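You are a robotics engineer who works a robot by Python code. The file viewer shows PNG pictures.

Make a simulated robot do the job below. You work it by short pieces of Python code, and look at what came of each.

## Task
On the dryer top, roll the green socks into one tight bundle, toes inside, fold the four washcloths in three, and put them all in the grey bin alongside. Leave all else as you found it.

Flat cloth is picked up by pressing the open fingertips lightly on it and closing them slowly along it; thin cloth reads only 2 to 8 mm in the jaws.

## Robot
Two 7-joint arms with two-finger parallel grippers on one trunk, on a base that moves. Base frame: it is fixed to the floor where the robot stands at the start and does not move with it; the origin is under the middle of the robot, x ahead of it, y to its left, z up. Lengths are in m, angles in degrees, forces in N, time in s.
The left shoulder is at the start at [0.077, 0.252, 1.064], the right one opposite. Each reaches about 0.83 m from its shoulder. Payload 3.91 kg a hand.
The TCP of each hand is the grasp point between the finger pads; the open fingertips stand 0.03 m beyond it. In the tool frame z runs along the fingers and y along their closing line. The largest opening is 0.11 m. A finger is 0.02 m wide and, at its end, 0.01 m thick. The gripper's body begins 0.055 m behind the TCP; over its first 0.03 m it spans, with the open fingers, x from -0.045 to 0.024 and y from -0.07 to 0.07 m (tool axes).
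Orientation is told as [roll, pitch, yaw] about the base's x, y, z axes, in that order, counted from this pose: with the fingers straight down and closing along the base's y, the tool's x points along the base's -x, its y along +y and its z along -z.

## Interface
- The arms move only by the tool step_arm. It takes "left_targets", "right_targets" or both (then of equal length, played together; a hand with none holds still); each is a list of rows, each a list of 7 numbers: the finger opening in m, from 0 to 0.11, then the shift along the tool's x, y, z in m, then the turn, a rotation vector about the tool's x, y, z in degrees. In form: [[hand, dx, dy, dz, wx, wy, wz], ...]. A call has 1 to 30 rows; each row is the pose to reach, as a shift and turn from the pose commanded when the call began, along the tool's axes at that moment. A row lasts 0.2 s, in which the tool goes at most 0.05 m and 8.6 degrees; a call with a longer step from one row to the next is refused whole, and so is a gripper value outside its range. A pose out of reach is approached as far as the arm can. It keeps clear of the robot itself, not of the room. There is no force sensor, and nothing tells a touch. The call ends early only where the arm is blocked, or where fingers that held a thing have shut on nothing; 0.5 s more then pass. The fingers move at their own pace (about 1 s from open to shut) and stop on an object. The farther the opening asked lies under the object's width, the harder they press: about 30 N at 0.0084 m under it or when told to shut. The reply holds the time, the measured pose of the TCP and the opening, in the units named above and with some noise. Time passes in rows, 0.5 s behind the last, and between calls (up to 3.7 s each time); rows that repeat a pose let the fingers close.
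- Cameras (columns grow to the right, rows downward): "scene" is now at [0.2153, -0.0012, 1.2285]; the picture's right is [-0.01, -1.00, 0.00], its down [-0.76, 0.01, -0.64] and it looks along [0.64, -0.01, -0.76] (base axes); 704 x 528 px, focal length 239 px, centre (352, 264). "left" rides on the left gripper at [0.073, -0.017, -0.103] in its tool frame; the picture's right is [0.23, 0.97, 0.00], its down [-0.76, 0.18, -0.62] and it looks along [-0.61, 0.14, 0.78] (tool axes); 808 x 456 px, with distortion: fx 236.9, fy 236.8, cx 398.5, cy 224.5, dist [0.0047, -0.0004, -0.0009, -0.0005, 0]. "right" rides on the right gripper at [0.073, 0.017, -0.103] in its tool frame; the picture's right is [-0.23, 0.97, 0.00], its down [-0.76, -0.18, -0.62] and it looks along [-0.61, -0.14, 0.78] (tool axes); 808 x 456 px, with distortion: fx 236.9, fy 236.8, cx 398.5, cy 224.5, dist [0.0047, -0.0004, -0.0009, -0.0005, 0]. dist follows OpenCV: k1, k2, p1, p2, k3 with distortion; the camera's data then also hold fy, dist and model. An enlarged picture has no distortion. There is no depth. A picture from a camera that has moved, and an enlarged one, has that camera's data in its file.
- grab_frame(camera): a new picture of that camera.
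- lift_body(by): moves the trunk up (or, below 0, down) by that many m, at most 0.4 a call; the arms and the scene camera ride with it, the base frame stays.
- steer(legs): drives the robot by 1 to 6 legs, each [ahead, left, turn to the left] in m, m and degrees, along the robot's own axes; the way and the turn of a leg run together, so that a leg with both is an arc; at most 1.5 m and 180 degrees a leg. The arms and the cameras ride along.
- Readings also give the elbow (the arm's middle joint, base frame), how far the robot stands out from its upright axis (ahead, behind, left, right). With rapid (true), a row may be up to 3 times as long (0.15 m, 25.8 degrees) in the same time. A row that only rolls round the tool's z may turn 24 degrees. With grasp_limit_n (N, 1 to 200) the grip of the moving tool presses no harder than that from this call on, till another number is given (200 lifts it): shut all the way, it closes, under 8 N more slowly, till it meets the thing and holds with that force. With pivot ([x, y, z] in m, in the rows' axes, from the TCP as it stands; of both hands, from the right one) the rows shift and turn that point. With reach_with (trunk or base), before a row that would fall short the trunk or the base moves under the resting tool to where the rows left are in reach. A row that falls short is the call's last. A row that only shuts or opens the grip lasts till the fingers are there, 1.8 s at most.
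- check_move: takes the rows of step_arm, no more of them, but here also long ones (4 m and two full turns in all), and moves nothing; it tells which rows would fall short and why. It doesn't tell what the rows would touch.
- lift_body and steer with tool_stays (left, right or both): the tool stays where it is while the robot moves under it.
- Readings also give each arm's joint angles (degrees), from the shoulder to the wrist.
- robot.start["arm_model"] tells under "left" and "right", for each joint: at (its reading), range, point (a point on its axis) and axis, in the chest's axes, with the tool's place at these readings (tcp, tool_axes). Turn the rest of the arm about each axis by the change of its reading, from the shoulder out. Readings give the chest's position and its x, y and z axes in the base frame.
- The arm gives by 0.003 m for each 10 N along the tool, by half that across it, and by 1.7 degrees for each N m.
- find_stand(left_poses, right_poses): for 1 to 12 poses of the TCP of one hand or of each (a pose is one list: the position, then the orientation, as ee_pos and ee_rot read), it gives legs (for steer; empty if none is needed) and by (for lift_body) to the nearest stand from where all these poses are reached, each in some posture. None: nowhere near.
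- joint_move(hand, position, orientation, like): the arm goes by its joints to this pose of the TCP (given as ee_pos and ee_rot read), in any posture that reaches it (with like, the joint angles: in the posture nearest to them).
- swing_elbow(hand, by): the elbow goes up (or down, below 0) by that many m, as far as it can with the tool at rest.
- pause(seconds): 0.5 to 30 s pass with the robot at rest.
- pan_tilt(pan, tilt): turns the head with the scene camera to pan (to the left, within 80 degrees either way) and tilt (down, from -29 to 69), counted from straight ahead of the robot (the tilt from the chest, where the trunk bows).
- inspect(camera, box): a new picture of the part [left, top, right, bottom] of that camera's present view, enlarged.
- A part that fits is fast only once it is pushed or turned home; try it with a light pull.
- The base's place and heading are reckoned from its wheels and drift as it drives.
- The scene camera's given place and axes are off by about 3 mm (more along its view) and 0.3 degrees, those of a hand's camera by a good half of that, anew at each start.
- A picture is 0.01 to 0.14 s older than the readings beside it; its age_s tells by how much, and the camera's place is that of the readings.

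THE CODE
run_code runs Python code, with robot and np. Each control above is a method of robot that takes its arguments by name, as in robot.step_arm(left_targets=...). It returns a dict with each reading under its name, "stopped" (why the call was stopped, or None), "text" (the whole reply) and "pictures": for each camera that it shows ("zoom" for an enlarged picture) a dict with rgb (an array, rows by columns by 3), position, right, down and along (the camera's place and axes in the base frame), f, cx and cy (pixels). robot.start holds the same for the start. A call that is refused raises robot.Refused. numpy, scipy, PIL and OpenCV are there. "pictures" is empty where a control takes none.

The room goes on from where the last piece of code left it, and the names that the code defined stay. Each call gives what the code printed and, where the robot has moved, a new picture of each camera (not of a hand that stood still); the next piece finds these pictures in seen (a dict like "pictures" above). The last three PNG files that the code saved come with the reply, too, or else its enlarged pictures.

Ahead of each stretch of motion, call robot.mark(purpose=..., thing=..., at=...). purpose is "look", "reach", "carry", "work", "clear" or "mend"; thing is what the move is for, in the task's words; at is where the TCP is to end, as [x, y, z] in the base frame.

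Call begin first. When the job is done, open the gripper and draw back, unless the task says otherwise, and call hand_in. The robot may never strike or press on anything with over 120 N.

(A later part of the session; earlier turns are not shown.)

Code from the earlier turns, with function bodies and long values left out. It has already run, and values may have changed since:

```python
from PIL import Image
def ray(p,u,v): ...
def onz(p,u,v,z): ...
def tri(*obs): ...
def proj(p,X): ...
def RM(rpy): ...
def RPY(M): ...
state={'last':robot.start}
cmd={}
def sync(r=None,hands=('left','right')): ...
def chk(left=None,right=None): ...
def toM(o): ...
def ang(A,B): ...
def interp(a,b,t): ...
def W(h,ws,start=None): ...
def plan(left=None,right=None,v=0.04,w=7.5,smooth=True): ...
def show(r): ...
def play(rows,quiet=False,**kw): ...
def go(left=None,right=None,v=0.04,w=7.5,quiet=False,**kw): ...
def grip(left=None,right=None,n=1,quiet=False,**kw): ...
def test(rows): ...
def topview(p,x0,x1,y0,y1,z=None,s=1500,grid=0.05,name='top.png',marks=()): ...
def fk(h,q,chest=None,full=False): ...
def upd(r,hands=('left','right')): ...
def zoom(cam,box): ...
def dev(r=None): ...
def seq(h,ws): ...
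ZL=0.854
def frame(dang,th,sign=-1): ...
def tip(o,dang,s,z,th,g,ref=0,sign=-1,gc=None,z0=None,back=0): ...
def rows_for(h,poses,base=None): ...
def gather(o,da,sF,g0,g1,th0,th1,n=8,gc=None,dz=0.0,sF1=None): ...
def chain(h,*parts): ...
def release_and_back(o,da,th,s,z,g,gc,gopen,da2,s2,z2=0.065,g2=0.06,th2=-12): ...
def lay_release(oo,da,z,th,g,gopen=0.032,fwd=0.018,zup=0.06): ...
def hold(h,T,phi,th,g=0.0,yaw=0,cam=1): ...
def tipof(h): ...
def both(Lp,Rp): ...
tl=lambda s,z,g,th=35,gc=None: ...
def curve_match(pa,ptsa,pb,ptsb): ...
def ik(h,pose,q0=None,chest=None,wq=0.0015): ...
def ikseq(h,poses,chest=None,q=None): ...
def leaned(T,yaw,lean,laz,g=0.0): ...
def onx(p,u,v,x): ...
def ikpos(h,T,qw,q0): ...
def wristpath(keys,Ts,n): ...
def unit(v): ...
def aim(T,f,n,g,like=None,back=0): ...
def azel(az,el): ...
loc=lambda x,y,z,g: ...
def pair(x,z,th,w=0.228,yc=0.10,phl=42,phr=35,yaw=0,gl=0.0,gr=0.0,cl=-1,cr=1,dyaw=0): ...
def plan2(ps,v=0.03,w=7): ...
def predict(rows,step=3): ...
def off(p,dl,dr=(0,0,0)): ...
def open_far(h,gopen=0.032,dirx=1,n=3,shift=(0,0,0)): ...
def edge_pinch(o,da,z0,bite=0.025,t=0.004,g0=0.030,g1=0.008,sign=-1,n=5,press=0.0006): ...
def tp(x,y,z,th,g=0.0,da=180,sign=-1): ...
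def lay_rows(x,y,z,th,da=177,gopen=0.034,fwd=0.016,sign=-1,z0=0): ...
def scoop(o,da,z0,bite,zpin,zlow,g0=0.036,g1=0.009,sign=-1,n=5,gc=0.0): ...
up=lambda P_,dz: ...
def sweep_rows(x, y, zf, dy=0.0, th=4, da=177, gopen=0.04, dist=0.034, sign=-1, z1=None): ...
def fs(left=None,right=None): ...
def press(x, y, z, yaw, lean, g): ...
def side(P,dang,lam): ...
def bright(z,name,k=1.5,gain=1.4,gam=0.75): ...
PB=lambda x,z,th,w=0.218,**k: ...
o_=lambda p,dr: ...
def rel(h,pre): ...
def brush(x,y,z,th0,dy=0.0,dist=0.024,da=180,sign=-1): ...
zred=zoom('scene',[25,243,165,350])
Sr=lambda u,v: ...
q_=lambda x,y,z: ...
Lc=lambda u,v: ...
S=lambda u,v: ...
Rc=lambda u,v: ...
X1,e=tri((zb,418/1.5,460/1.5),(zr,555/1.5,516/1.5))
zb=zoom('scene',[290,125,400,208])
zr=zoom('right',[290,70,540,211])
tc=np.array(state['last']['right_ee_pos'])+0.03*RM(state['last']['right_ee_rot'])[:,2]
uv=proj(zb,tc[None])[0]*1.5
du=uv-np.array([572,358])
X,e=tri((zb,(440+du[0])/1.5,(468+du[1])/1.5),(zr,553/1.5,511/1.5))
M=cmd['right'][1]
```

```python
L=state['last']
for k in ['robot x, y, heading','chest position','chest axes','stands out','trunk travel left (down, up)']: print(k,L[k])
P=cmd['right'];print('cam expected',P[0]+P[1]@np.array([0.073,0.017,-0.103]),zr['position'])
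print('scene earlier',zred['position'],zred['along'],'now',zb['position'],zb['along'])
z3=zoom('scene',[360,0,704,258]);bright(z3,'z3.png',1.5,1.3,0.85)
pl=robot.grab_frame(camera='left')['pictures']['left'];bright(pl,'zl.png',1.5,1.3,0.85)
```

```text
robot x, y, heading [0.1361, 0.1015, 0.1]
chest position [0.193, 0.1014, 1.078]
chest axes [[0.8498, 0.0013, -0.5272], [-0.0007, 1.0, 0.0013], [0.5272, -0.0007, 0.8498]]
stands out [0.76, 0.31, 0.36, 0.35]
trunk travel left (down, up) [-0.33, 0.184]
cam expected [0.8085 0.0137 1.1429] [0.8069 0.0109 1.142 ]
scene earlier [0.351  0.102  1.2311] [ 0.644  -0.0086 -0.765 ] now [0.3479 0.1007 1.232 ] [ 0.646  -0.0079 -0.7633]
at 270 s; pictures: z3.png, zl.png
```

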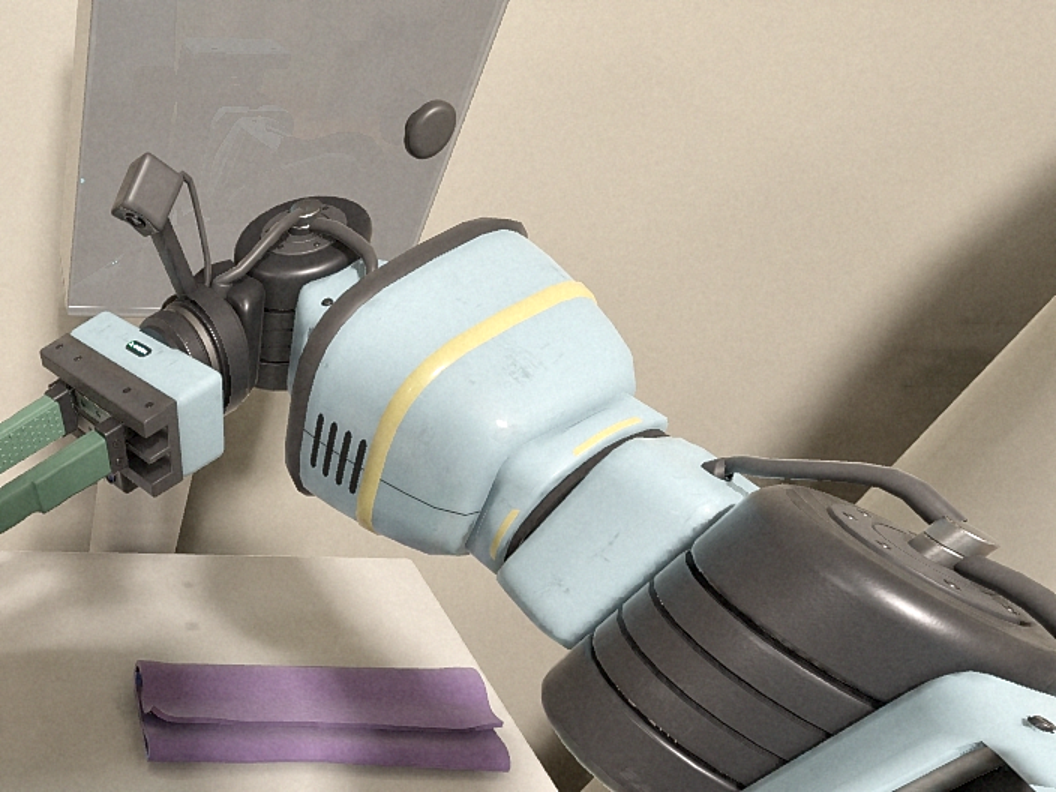

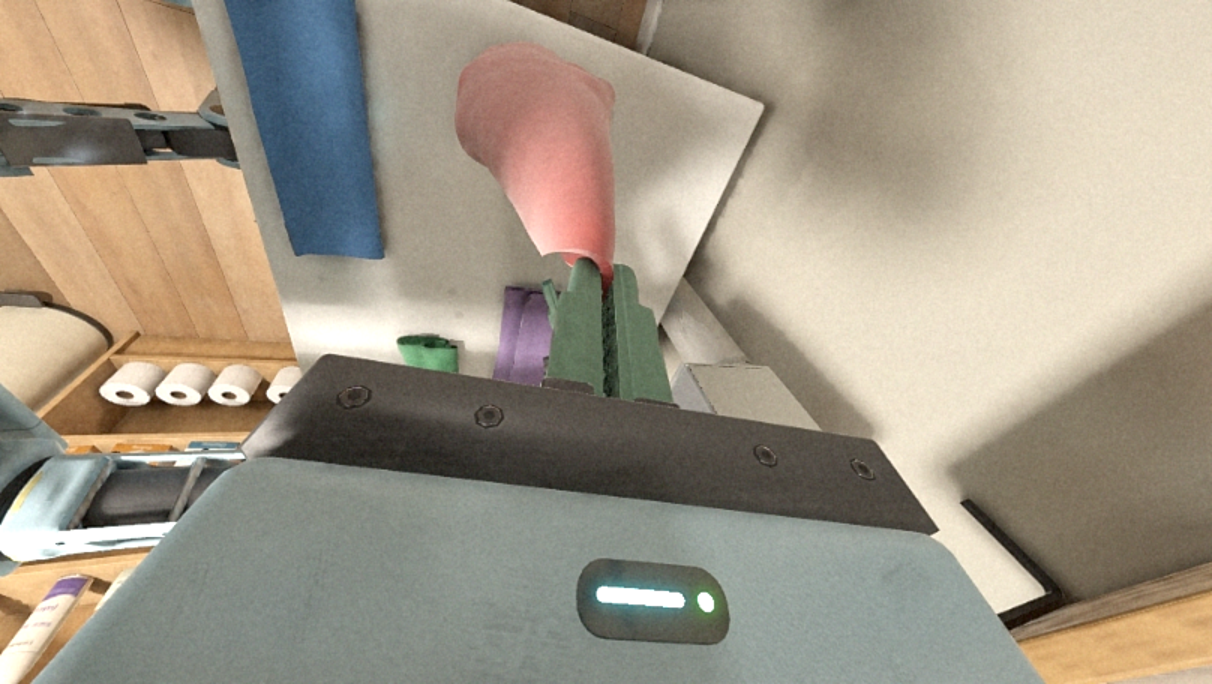

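```python
X=np.array([0.745,0.1215,1.011])
T2=X+M@np.array([0.011,-0.005,0.026]);print(T2)
f2=azel(112,-20);n2=azel(22,0)
Rg=aim(T2,f2,n2,0.036,like=M)
rows=chain('right',([Rg],0.014,7))
r=play(rows);print(dev(),r['chest position'],r['stands out'])
zb=zoom('scene',[290,125,400,208]);bright(zb,'zb.png',1.5,1.3,0.85)
zr=zoom('right',[290,90,540,231]);bright(zr,'zr.png',1.5,1.3,0.85)
```

```text
[0.7286 0.1449 1.0124]
t 271.3 stopped: None
  left [0.7021, 0.1901, 1.2281] [14.0, 0.0, -89.8] g 0.0028 q [161.4, 12.0, -93.2, 59.3, 110.7, -104.3, -40.7] elb [0.469, 0.395, 1.2771]
  right [0.7388, 0.1191, 1.0226] [0.2, 70.0, -67.8] g 0.0372 q [117.5, 14.2, -74.8, 51.7, -34.4, 79.8, -77.3] elb [0.5421, -0.2019, 1.0492]
{'left': [-0.0006, 0.0001, -0.001], 'right': [-0.0003, 0.0003, -0.0001]} [0.1953, 0.1027, 1.0779] [0.73, 0.31, 0.36, 0.38]
at 272 s; pictures: scene, right, left, zb.png, zr.png
```

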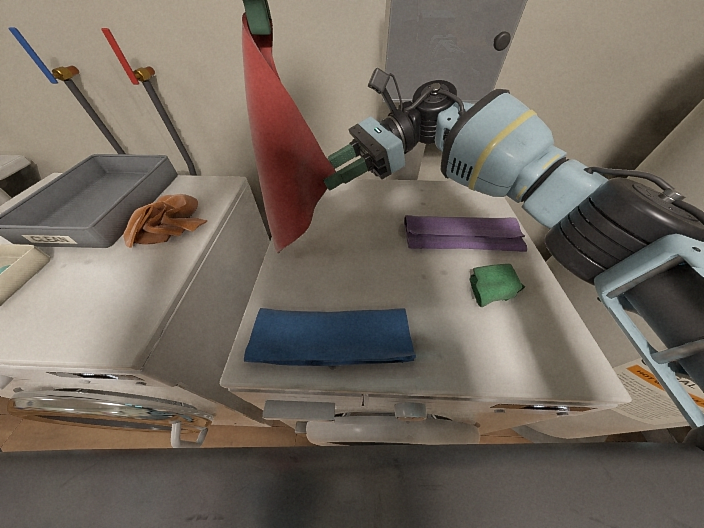

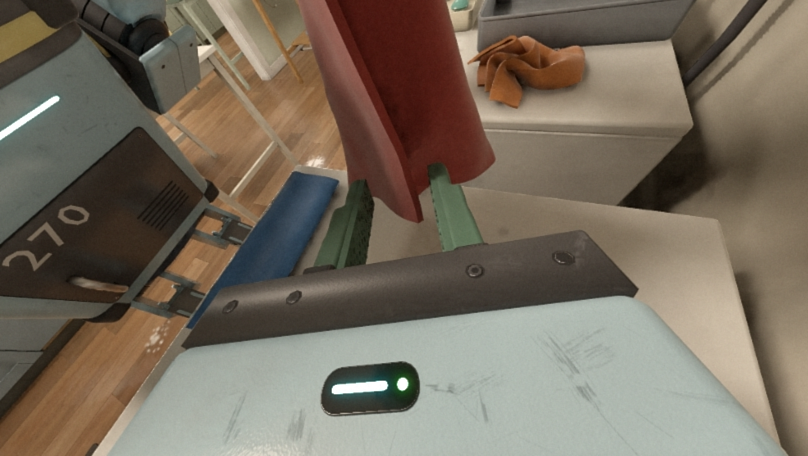

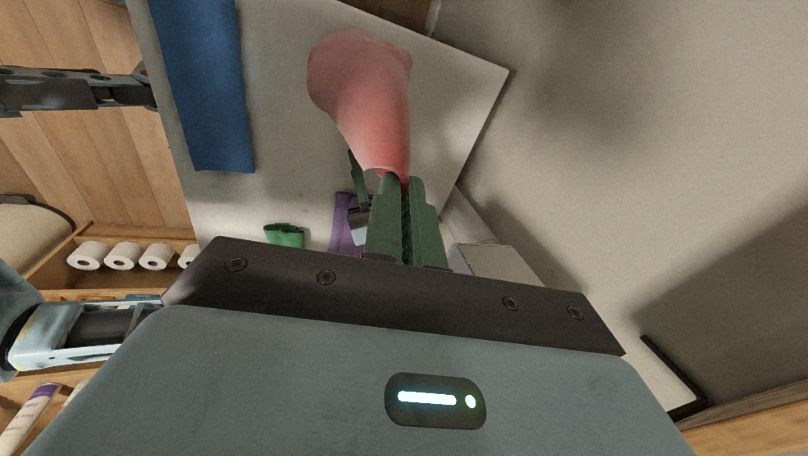

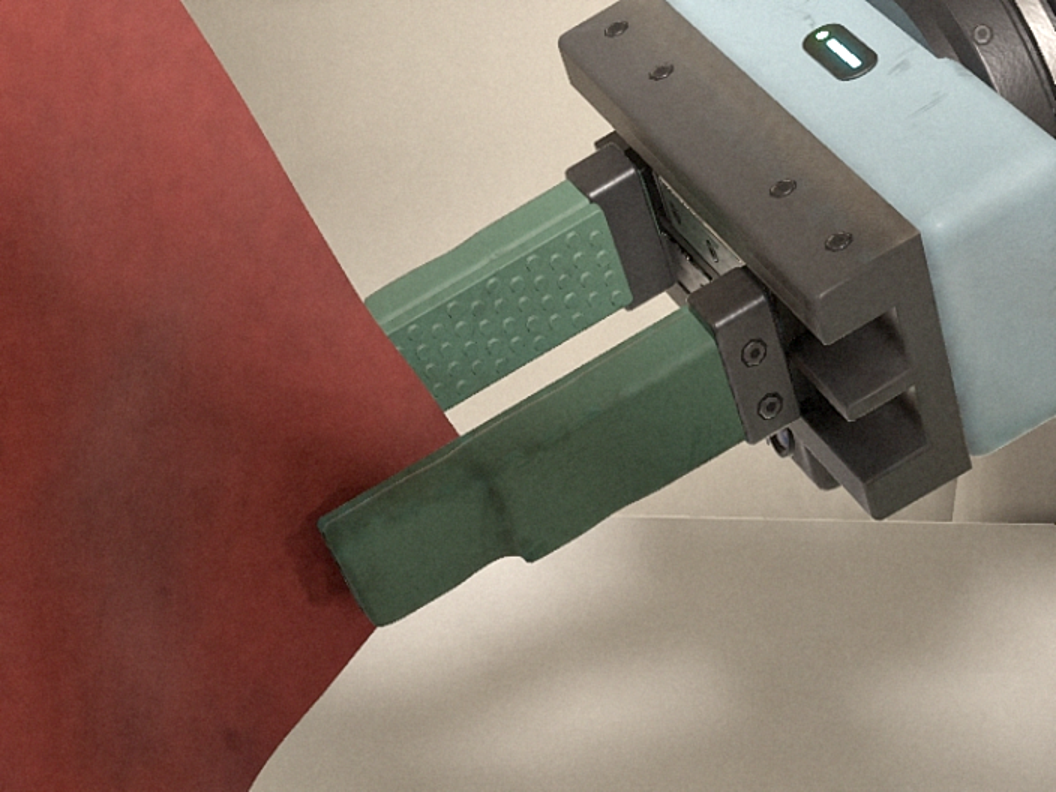

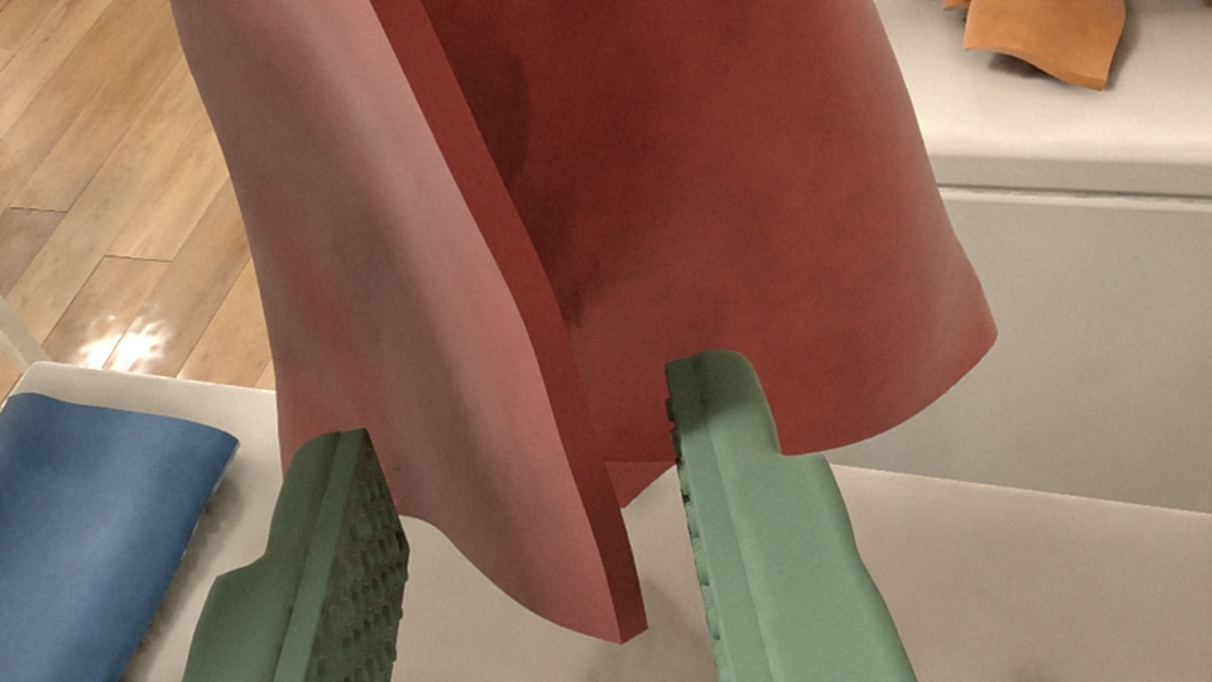

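```python
P=cmd['right']
r=play({'right':[(P[0]-0.003*P[1][:,1],P[1],0.02),(P[0]-0.004*P[1][:,1],P[1],0.0)]},grasp_limit_n=20)
PR=lambda x,z,th,w=0.215,dl=0,**k: (lambda p:(hold('left',p[0][0]+0.03*p[0][1][:,2],k.get('phl',12),th,0.0,dl,1),p[1]))(pair(x,z,th,w=w,yc=0.135,phl=12,phr=15,cl=1))
p1=PR(0.765,1.14,12,0.212)
Lm=leaned((0.735,0.22,1.175),0,14,165,0.0)
Rm=interp(cmd['right'],p1[1],0.5)
rows=plan(left=[Lm,p1[0]],right=[Rm,p1[1]],v=0.025,w=8.3)
test(rows);predict(rows,2)
print([round(float(np.linalg.norm((a[0]+0.03*a[1][:,2])-(b[0]+0.03*b[1][:,2]))),3) for a,b in zip(rows['left'],rows['right'])])
print([round(float((b[0]-0.19*b[1][:,2])[0]),3) for b in rows['right']])
ps=[PR(0.775,1.105,12),PR(0.685,1.005,14),PR(0.59,0.922,14),PR(0.66,0.875,-26)]
for dl in (0,-15):
    ps=[PR(0.775,1.105,12),PR(0.685,1.005,14,dl=dl/2),PR(0.59,0.922,14,dl=dl),PR(0.66,0.875,-26)]
    predict({'left':rows['left'][2::3]+[p[0] for p in ps]},1)
```

```text
t 274.3 stopped: None
  left [0.7024, 0.1904, 1.2278] [14.0, -0.1, -89.8] g 0.0028 q [161.4, 12.0, -93.2, 59.2, 110.7, -104.3, -40.7] elb [0.469, 0.395, 1.2771]
  right [0.7358, 0.1179, 1.0224] [0.2, 70.1, -67.9] g 0.0128 q [118.0, 15.3, -76.5, 53.5, -32.8, 78.6, -77.5] elb [0.5408, -0.209, 1.051]
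22 rows: every row is in reach
left (q4,q5,q6,q7,elbow z) [(59, 112, -103, -26, np.float64(1.28)), (59, 113, -102, -10, np.float64(1.28)), (59, 114, -101, 5, np.float64(1.27)), (59, 116, -99, 20, np.float64(1.27)), (60, 117, -97, 36, np.float64(1.27)), (60, 118, -96, 51, np.float64(1.27)), (59, 120, -95, 66, np.float64(1.27)), (58, 123, -94, 80, np.float64(1.27)), (58, 125, -92, 95, np.float64(1.27)), (58, 126, -89, 110, np.float64(1.27)), (59, 128, -86, 125, np.float64(1.26)), (59, 128, -86, 125, np.float64(1.26))]
right (q4,q5,q6,q7,elbow z) [(57, -35, 77, -73, np.float64(1.07)), (59, -38, 76, -69, np.float64(1.09)), (60, -41, 76, -66, np.float64(1.11)), (61, -43, 76, -62, np.float64(1.13)), (62, -46, 77, -59, np.float64(1.15)), (62, -49, 79, -56, np.float64(1.17)), (61, -51, 80, -54, np.float64(1.18)), (61, -54, 82, -51, np.float64(1.2)), (59, -56, 84, -50, np.float64(1.21)), (58, -58, 87, -49, np.float64(1.23)), (56, -61, 89, -48, np.float64(1.24)), (56, -61, 89, -48, np.float64(1.24))]
[0.188, 0.183, 0.179, 0.175, 0.172, 0.169, 0.167, 0.165, 0.165, 0.165, 0.166, 0.166, 0.168, 0.17, 0.173, 0.176, 0.181, 0.186, 0.192, 0.198, 0.205, 0.212]
[0.799, 0.795, 0.792, 0.788, 0.784, 0.78, 0.776, 0.772, 0.768, 0.764, 0.76, 0.756, 0.753, 0.749, 0.745, 0.741, 0.737, 0.734, 0.73, 0.727, 0.724, 0.721]
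left (q4,q5,q6,q7,elbow z) [(59, 113, -103, -18, np.float64(1.28)), (59, 114, -101, 5, np.float64(1.27)), (60, 116, -98, 28, np.float64(1.27)), (60, 118, -96, 51, np.float64(1.27)), (58, 122, -94, 73, np.float64(1.27)), (58, 125, -92, 95, np.float64(1.27)), (59, 128, -88, 117, np.float64(1.27)), (62, 127, -82, 125, np.float64(1.25)), (102, 116, -64, 146, np.float64(1.24)), (127, 100, -54, 166, np.float64(1.23)), (74, 133, -88, 133, np.float64(1.13)), (74, 133, -88, 133, np.float64(1.13))]
left (q4,q5,q6,q7,elbow z) [(59, 113, -103, -18, np.float64(1.28)), (59, 114, -101, 5, np.float64(1.27)), (60, 116, -98, 28, np.float64(1.27)), (60, 118, -96, 51, np.float64(1.27)), (58, 122, -94, 73, np.float64(1.27)), (58, 125, -92, 95, np.float64(1.27)), (59, 128, -88, 117, np.float64(1.27)), (62, 127, -82, 125, np.float64(1.25)), (100, 118, -65, 136, np.float64(1.23)), (125, 105, -55, 146, np.float64(1.21)), (74, 135, -87, 132, np.float64(1.13)), (74, 135, -87, 132, np.float64(1.13))]
at 274 s; pictures: scene, right
```

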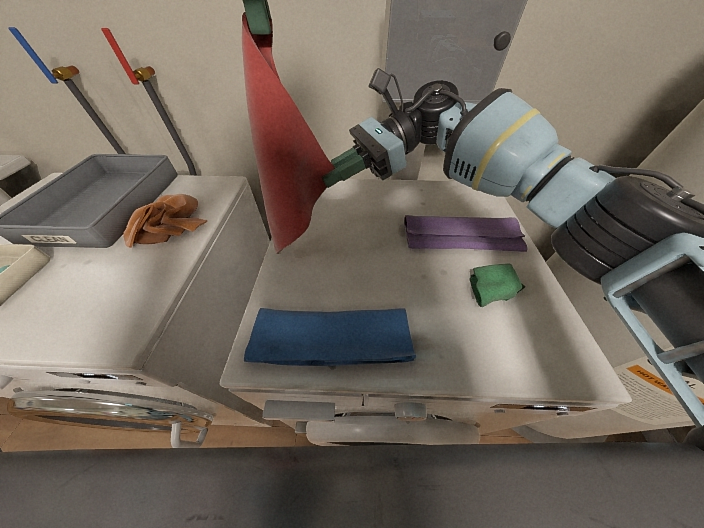

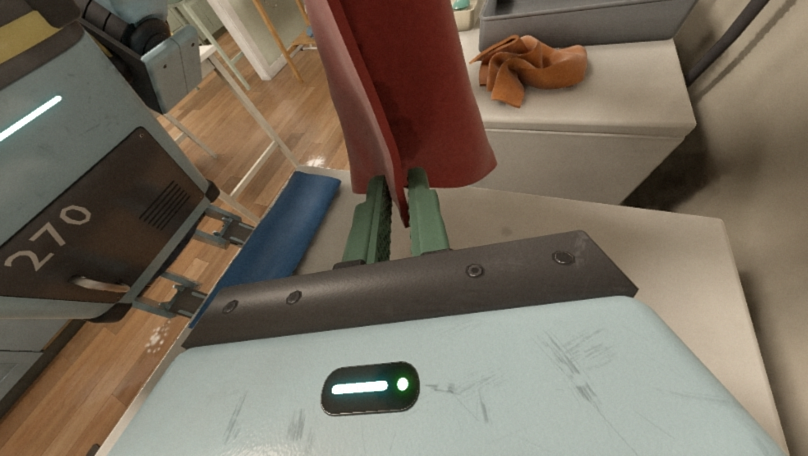

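```python
r=grip(right=0.0,grasp_limit_n=20)
assert 0.0015<r['right_grip_width']<0.007
robot.mark(purpose='work',thing='red washcloth',at=[float(x) for x in p1[1][0]])
r=play(rows);print(dev())
```

```text
t 275.7 stopped: None
  left [0.7024, 0.1902, 1.2279] [14.0, 0.0, -89.8] g 0.0028 q [161.4, 12.0, -93.2, 59.2, 110.7, -104.3, -40.7] elb [0.469, 0.395, 1.2771]
  right [0.7356, 0.1177, 1.022] [0.1, 70.1, -67.9] g 0.0032 q [118.0, 15.4, -76.5, 53.6, -32.8, 78.6, -77.4] elb [0.5408, -0.209, 1.051]
t 280.6 stopped: None
  left [0.7592, 0.2469, 1.1678] [-12.2, 11.7, 87.5] g 0.0028 q [157.6, 21.0, -103.9, 59.4, 121.1, -89.7, 127.6] elb [0.4769, 0.447, 1.2489]
  right [0.7592, 0.021, 1.1682] [12.3, 14.8, -87.1] g 0.0032 q [153.9, 15.2, -96.7, 56.3, -61.9, 89.4, -47.3] elb [0.494, -0.207, 1.2379]
{'left': [0.0003, -0.0003, -0.0009], 'right': [0.0002, -0.0002, -0.0001]}
at 281 s; pictures: scene, right, left
```

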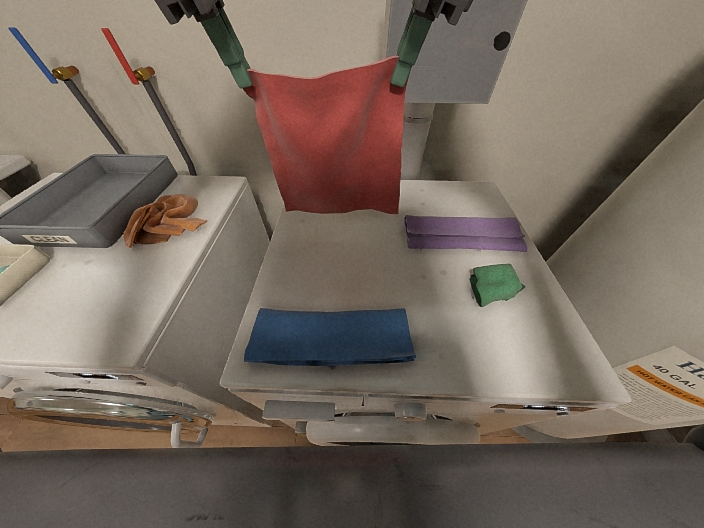

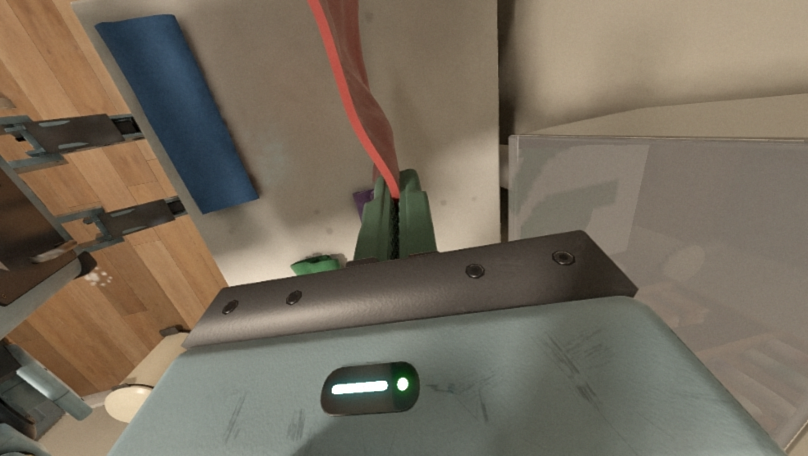

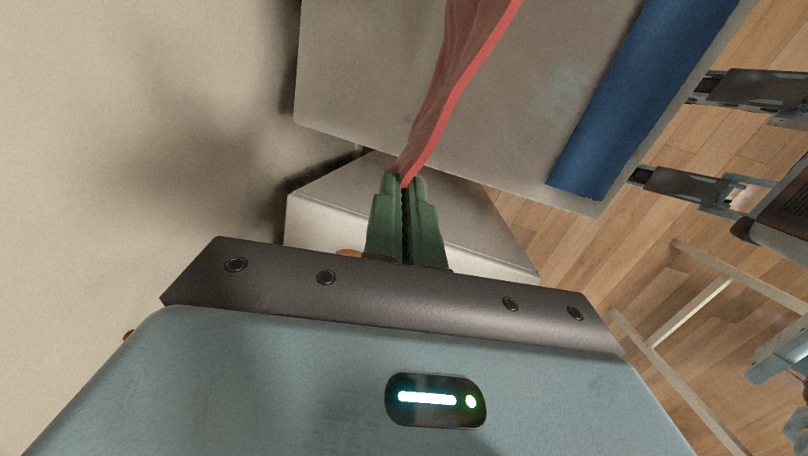

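```python
zb=zoom('scene',[170,30,470,255]);bright(zb,'zb.png',1.5,1.3)
pl=robot.grab_frame(camera='left')['pictures']['left']
pr=robot.grab_frame(camera='right')['pictures']['right']
Image.fromarray(np.vstack([pl['rgb'],pr['rgb']])).save('h.png')
```

```text
at 283 s; pictures: zb.png, h.png
```

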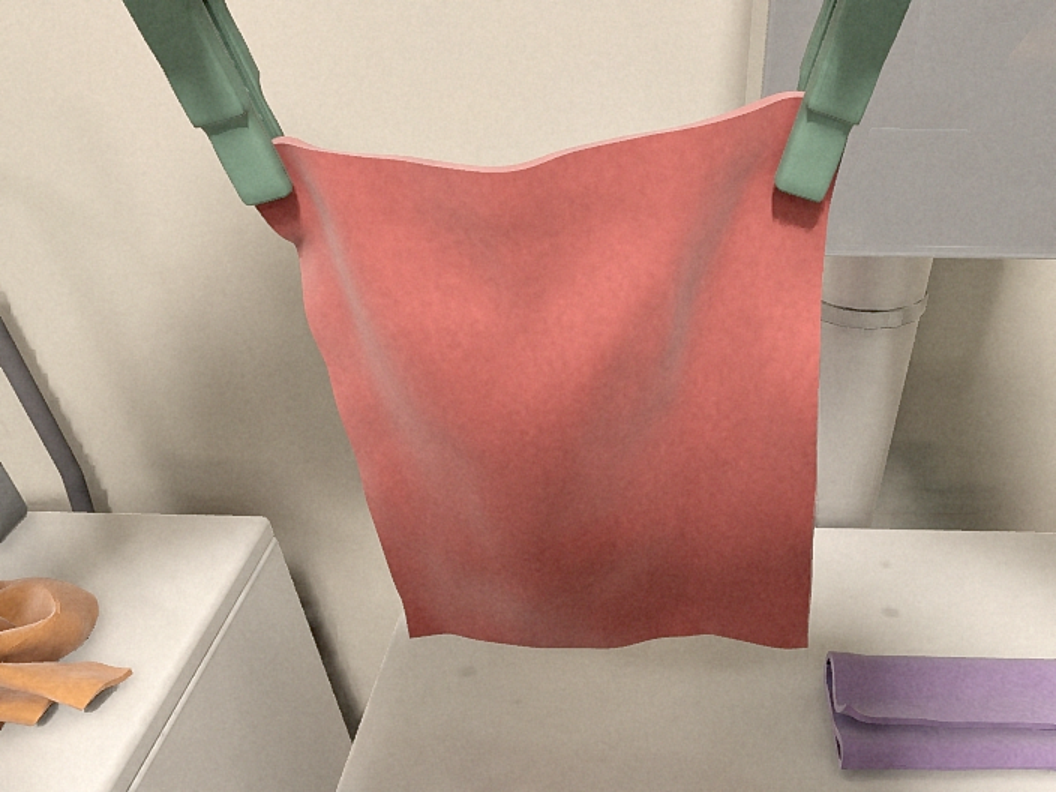

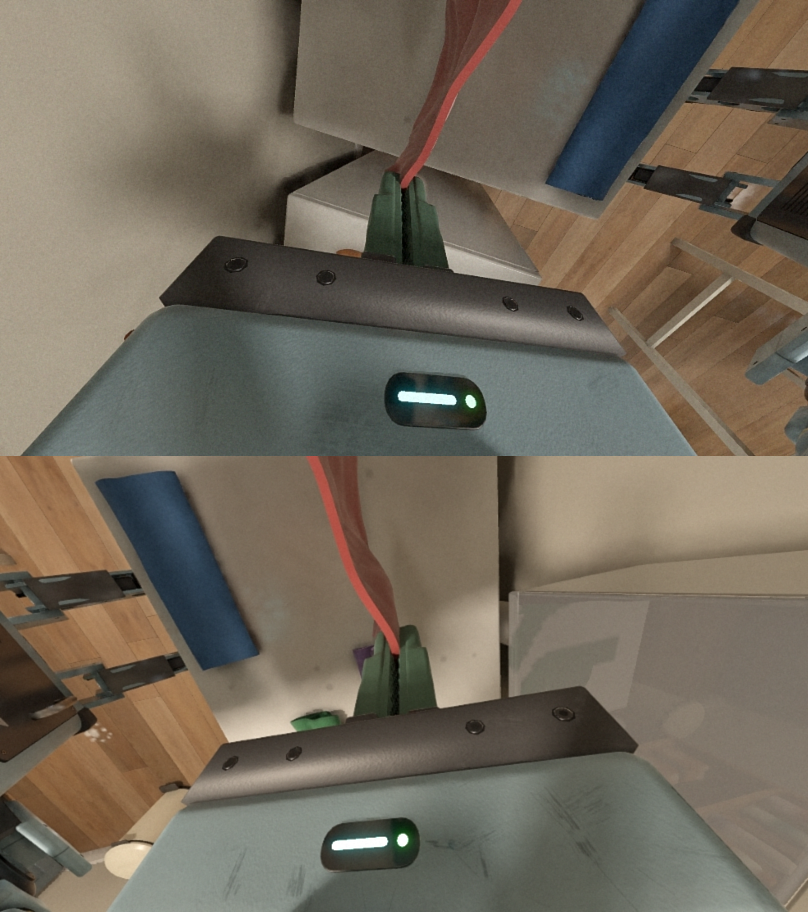

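```python
ps=[o_(PR(0.768,1.105,12,0.222),(0,0,-0.009)),o_(PR(0.678,1.005,15,0.224,dl=-4),(0,0,-0.009)),o_(PR(0.585,0.922,14,0.224,dl=-8),(0.002,0,-0.009))]
rows=plan2(ps,v=0.022,w=7)
test(rows);predict(rows,3)
robot.mark(purpose='work',thing='red washcloth',at=[float(x) for x in ps[-1][1][0]])
r=play(rows)
```

```text
14 rows: every row is in reach
left (q4,q5,q6,q7,elbow z) [(73, 119, -83, 132, np.float64(1.23)), (92, 114, -75, 139, np.float64(1.22)), (107, 109, -69, 146, np.float64(1.21)), (120, 103, -64, 153, np.float64(1.19)), (127, 99, -62, 157, np.float64(1.18))]
right (q4,q5,q6,q7,elbow z) [(71, -65, 81, -42, np.float64(1.22)), (91, -70, 74, -31, np.float64(1.21)), (106, -76, 67, -21, np.float64(1.2)), (118, -82, 63, -11, np.float64(1.19)), (126, -88, 61, -4, np.float64(1.18))]
t 286.4 stopped: None
  left [0.5794, 0.254, 0.9493] [-14.3, 11.7, 79.2] g 0.0028 q [149.4, 48.4, -109.3, 127.3, 97.0, -64.3, 157.7] elb [0.431, 0.5851, 1.171]
  right [0.5797, 0.0152, 0.9409] [14.5, 14.4, -86.4] g 0.0032 q [150.1, 36.8, -111.2, 125.6, -86.8, 58.5, -3.9] elb [0.4682, -0.326, 1.192]
at 286 s; pictures: scene, right, left
```

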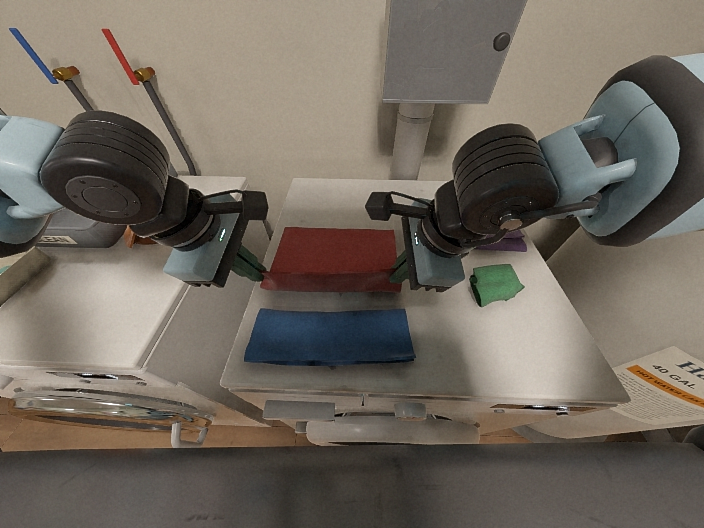

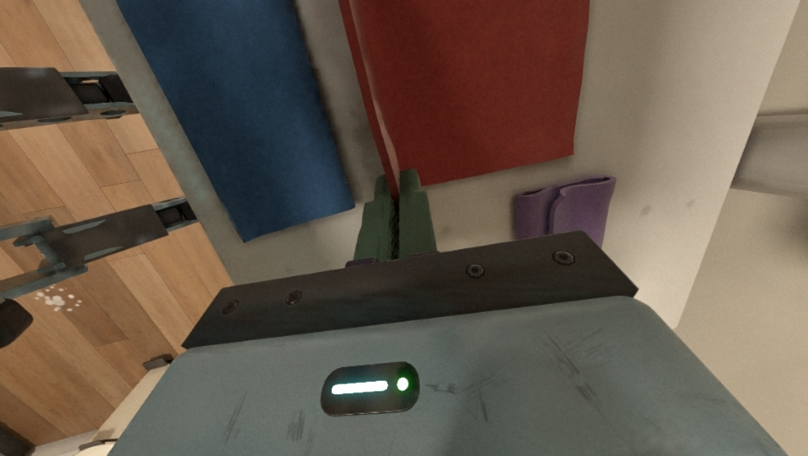

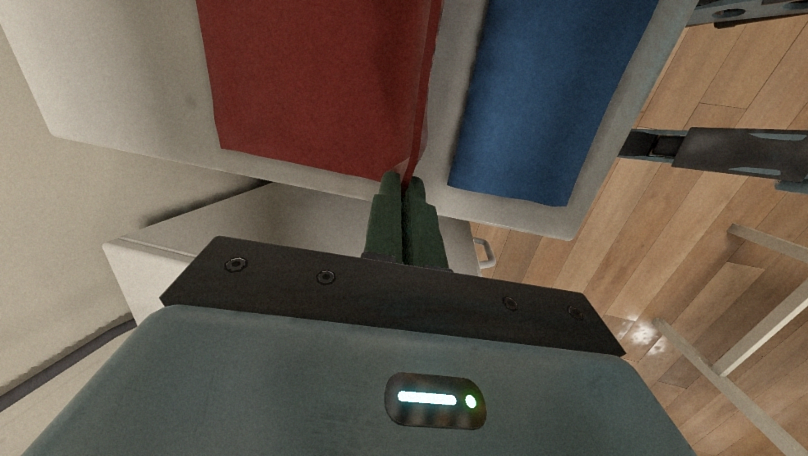

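```python
zb=zoom('scene',[215,160,455,340]);bright(zb,'zb.png',1.5,1.3)
topview(zb,0.50,0.85,-0.06,0.33,z=0.858,s=2500,grid=0.02)
pl=robot.grab_frame(camera='left')['pictures']['left']
pr=robot.grab_frame(camera='right')['pictures']['right']
Image.fromarray(np.vstack([pl['rgb'],pr['rgb']])).save('h.png')
```

```text
at 287 s; pictures: zb.png, top.png, h.png
```

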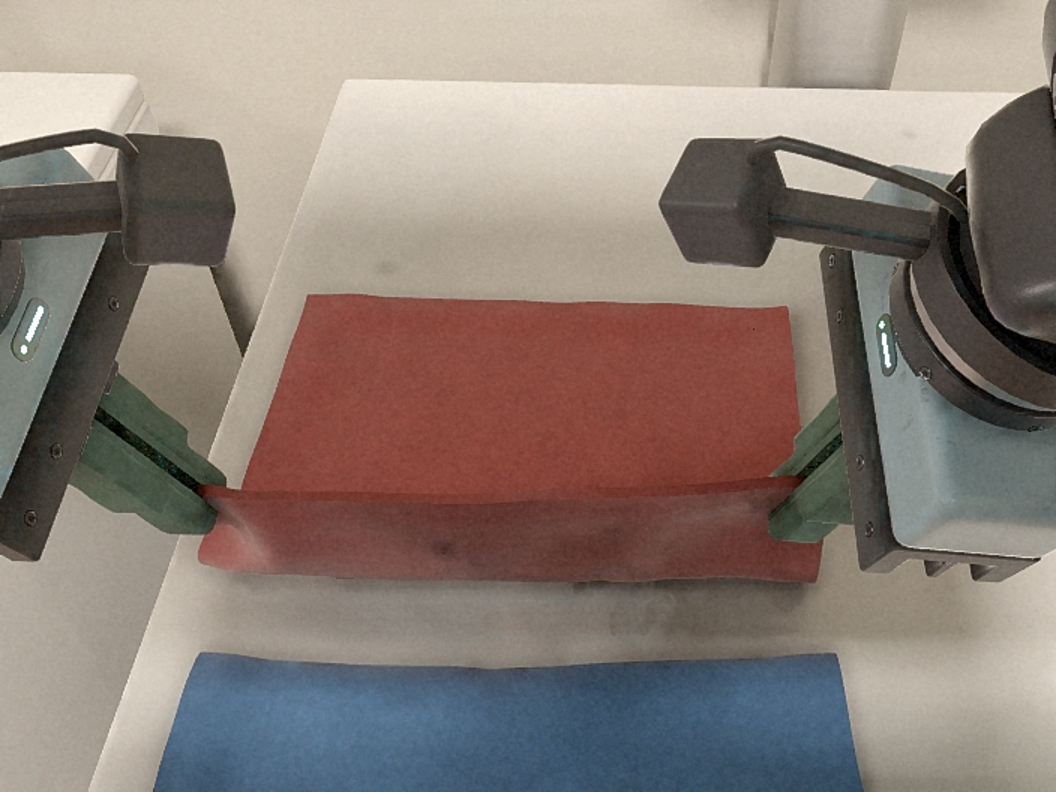

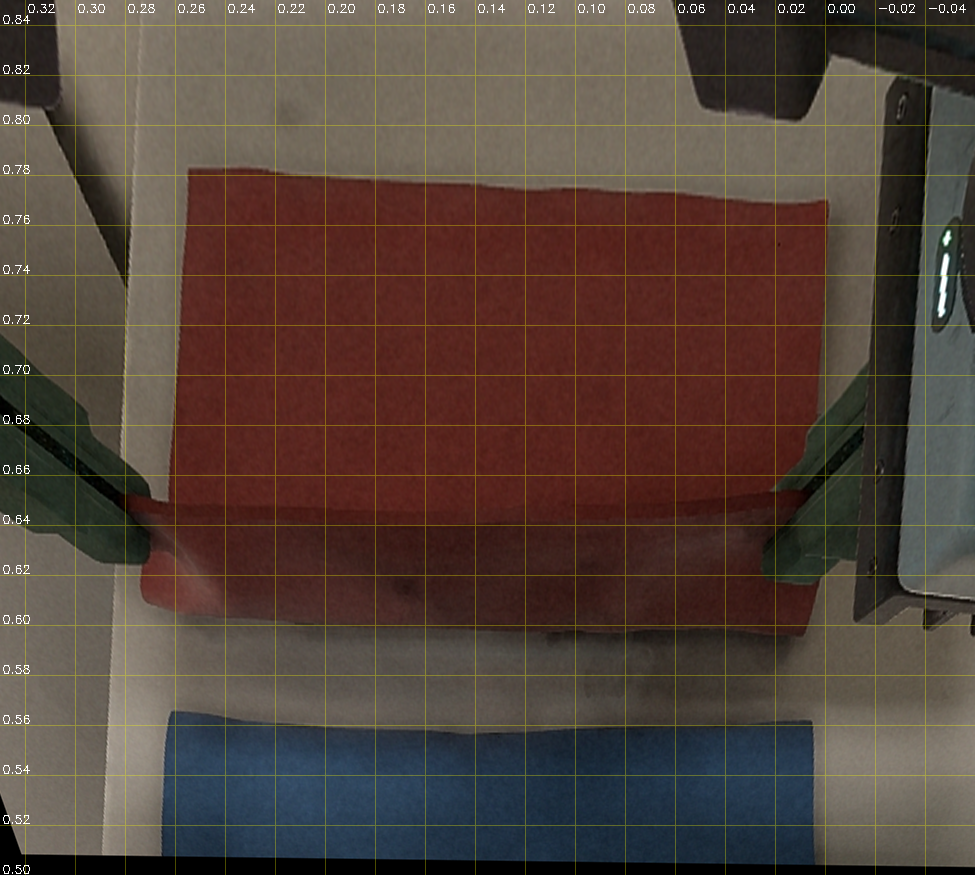

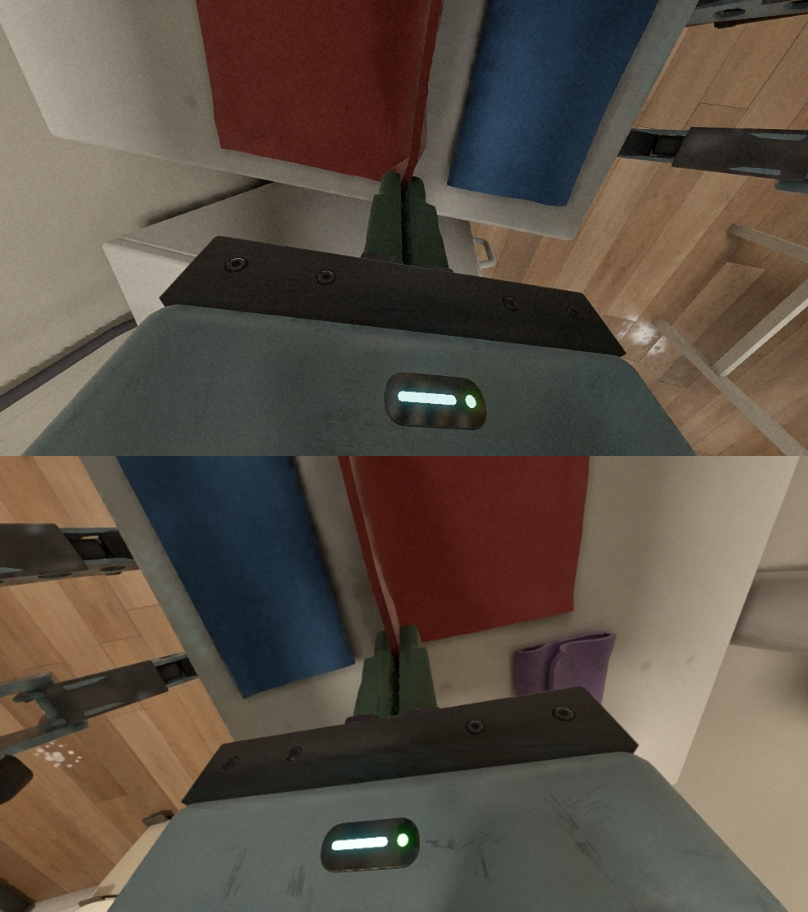

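```python
ps=[off(PR(0.615,0.914,0,0.225,dl=-5),(0,-0.002,0),(-0.009,-0.002,-0.011)),off(PR(0.641,0.894,-16,0.226,dl=-3),(0,-0.005,0),(-0.021,-0.005,-0.005)),off(PR(0.653,0.876,-26,0.227,dl=-3),(0,-0.006,0),(-0.024,-0.006,-0.001))]
rows=plan2(ps,v=0.013,w=6)
test(rows);predict(rows,3)
robot.mark(purpose='work',thing='red washcloth',at=[float(x) for x in ps[-1][1][0]])
r=play(rows)
zb=zoom('scene',[215,160,455,340]);bright(zb,'zb.png',1.5,1.3)
topview(zb,0.55,0.82,-0.06,0.33,z=0.862,s=2500,grid=0.02)
```

```text
8 rows: every row is in reach
left (q4,q5,q6,q7,elbow z) [(109, 112, -72, 148, np.float64(1.16)), (90, 123, -83, 140, np.float64(1.14)), (76, 128, -92, 134, np.float64(1.11))]
right (q4,q5,q6,q7,elbow z) [(111, -70, 66, -20, np.float64(1.16)), (94, -57, 76, -31, np.float64(1.13)), (83, -51, 84, -36, np.float64(1.11))]
t 289.4 stopped: None
  left [0.6674, 0.2486, 0.9016] [26.2, 10.9, 92.2] g 0.0028 q [133.1, 27.0, -108.6, 75.6, 129.3, -90.5, 133.1] elb [0.517, 0.481, 1.1169]
  right [0.6425, 0.0077, 0.9008] [-26.8, 13.5, -96.6] g 0.0032 q [132.8, 26.0, -107.0, 82.4, -48.6, 83.1, -37.4] elb [0.5212, -0.2689, 1.1169]
at 289 s; pictures: scene, right, left, zb.png, top.png
```

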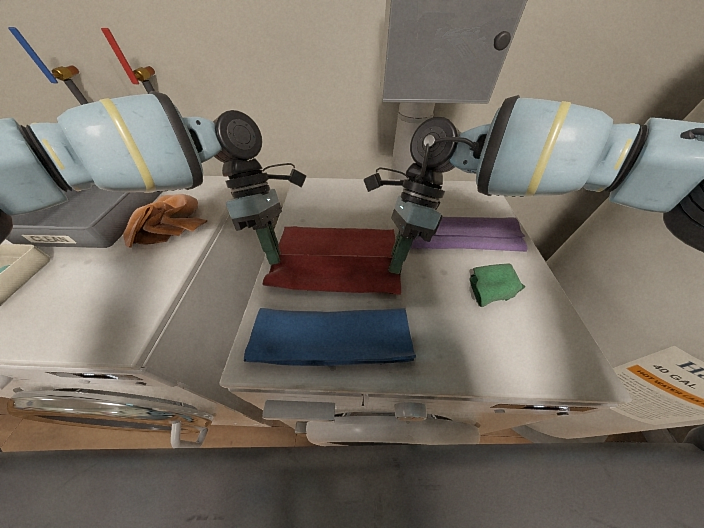

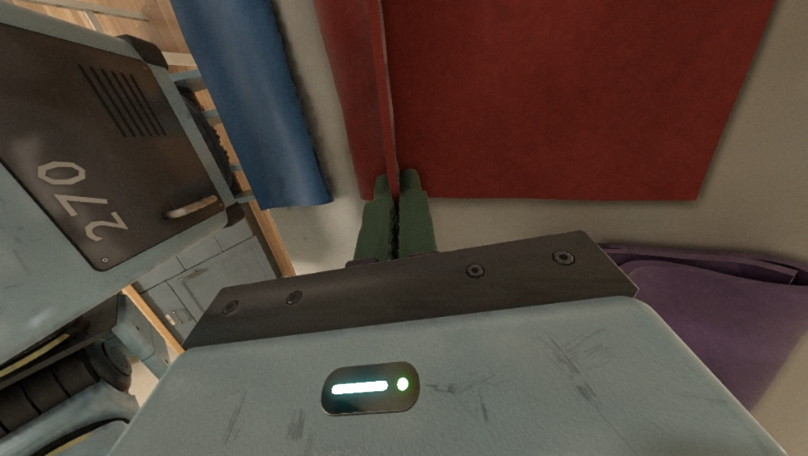

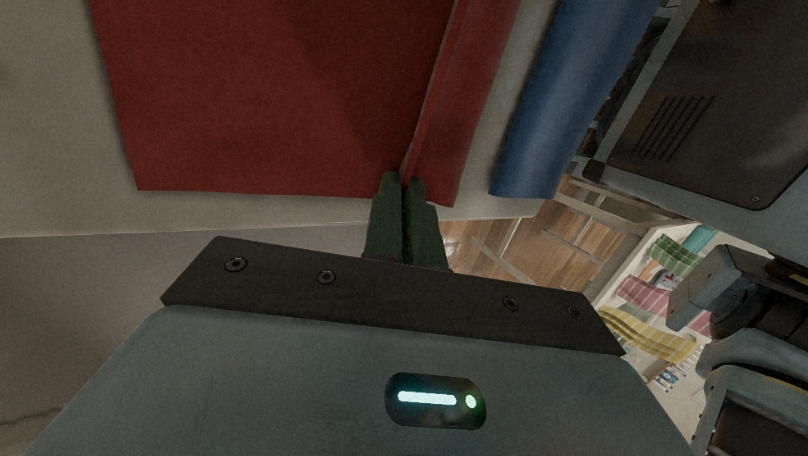

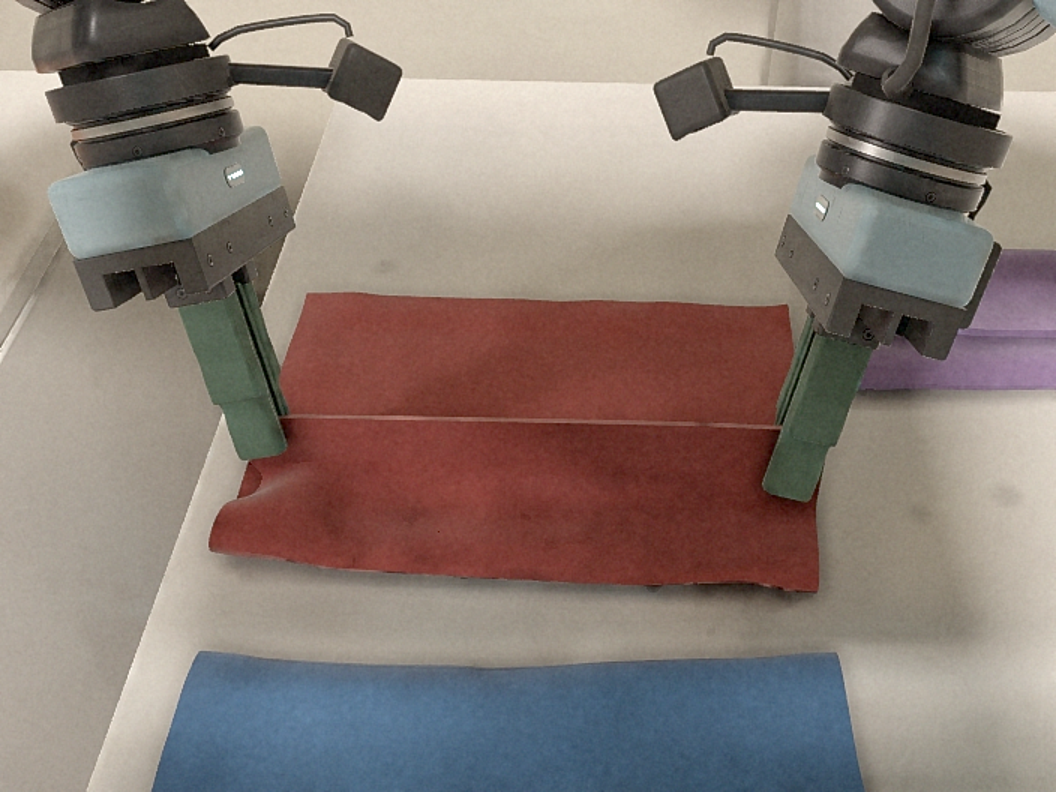

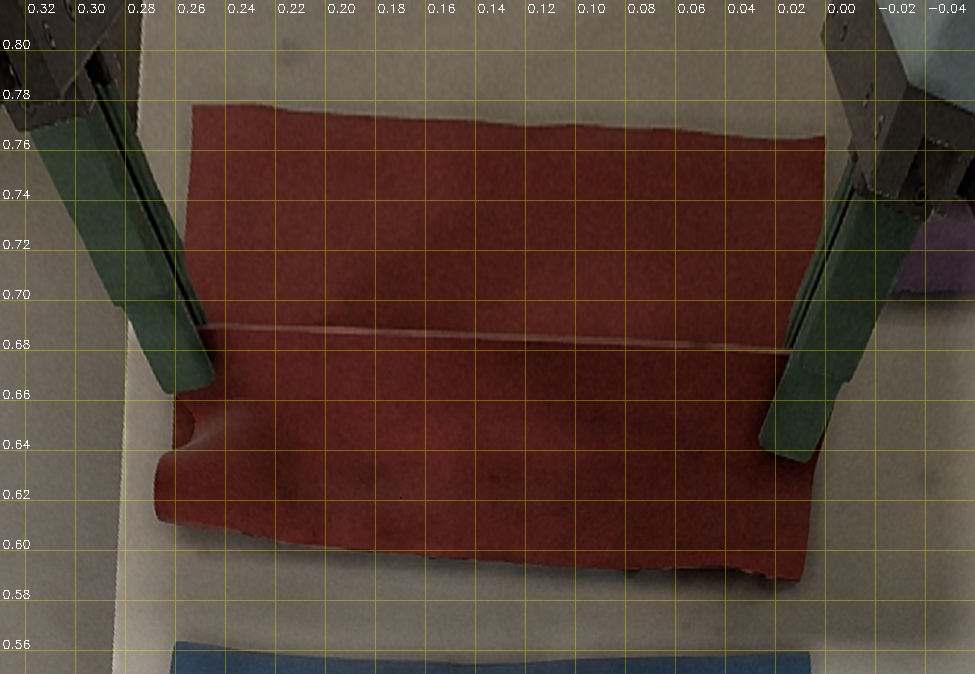

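```python
oL=np.array([0.775,0.233]);oR=np.array([0.766,0.009])
preL=side(tip(oL,177,0.030,0.032,-4,0.042,1,sign=-1,z0=ZL),177,-3)
preR=side(tip(oR,177,0.030,0.032,-4,0.042,1,sign=-1,z0=0.8545),177,5)
op=open_far('left',0.034,1,3);b=op[-1]
Lr=chain('left',op+[(b[0]+np.array([0.008,0,0.001]),b[1],0.036)],([(b[0]+np.array([0.022,0,0.026]),b[1],0.04)],0.02,6),([leaned((0.73,0.24,0.915),-2,14,0,0.042),preL],0.02,19))['left']
op=open_far('right',0.034,1,3);b=op[-1]
Rr=chain('right',op+[(b[0]+np.array([0.008,0,0.001]),b[1],0.036)],([(b[0]+np.array([0.022,0,0.026]),b[1],0.04)],0.02,6),([preR],0.009,6))['right']
print(len(Lr),len(Rr))
rows=both(Lr,Rr)
test(rows);predict(rows,3)
robot.mark(purpose='reach',thing='red washcloth',at=[float(x) for x in preR[0]])
r=play(rows,rapid=True)
zb=zoom('scene',[215,160,455,340]);bright(zb,'zb.png',1.5,1.3)
topview(zb,0.55,0.82,-0.06,0.33,z=0.862,s=2500,grid=0.02)
```

```text
16 16
16 rows: every row is in reach
left (q4,q5,q6,q7,elbow z) [(71, 130, -93, 132, np.float64(1.12)), (62, 131, -98, 129, np.float64(1.13)), (57, 120, -102, 74, np.float64(1.13)), (60, 110, -98, 22, np.float64(1.12)), (61, 104, -92, -32, np.float64(1.11)), (61, 103, -91, -51, np.float64(1.1))]
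right (q4,q5,q6,q7,elbow z) [(78, -48, 85, -39, np.float64(1.12)), (71, -47, 90, -41, np.float64(1.13)), (68, -51, 88, -42, np.float64(1.13)), (66, -56, 85, -43, np.float64(1.14)), (64, -61, 82, -44, np.float64(1.14)), (63, -63, 80, -44, np.float64(1.14))]
t 293.6 stopped: None
  left [0.7689, 0.2353, 0.9135] [-4.2, -2.9, -93.0] g 0.0408 q [128.1, 17.9, -95.3, 60.6, 101.7, -91.3, -50.7] elb [0.536, 0.429, 1.0998]
  right [0.7594, 0.007, 0.9151] [-4.3, 5.2, -92.9] g 0.0412 q [135.9, 14.5, -110.2, 62.7, -63.4, 81.1, -43.9] elb [0.5349, -0.205, 1.1371]
at 294 s; pictures: scene, right, left, zb.png, top.png
```

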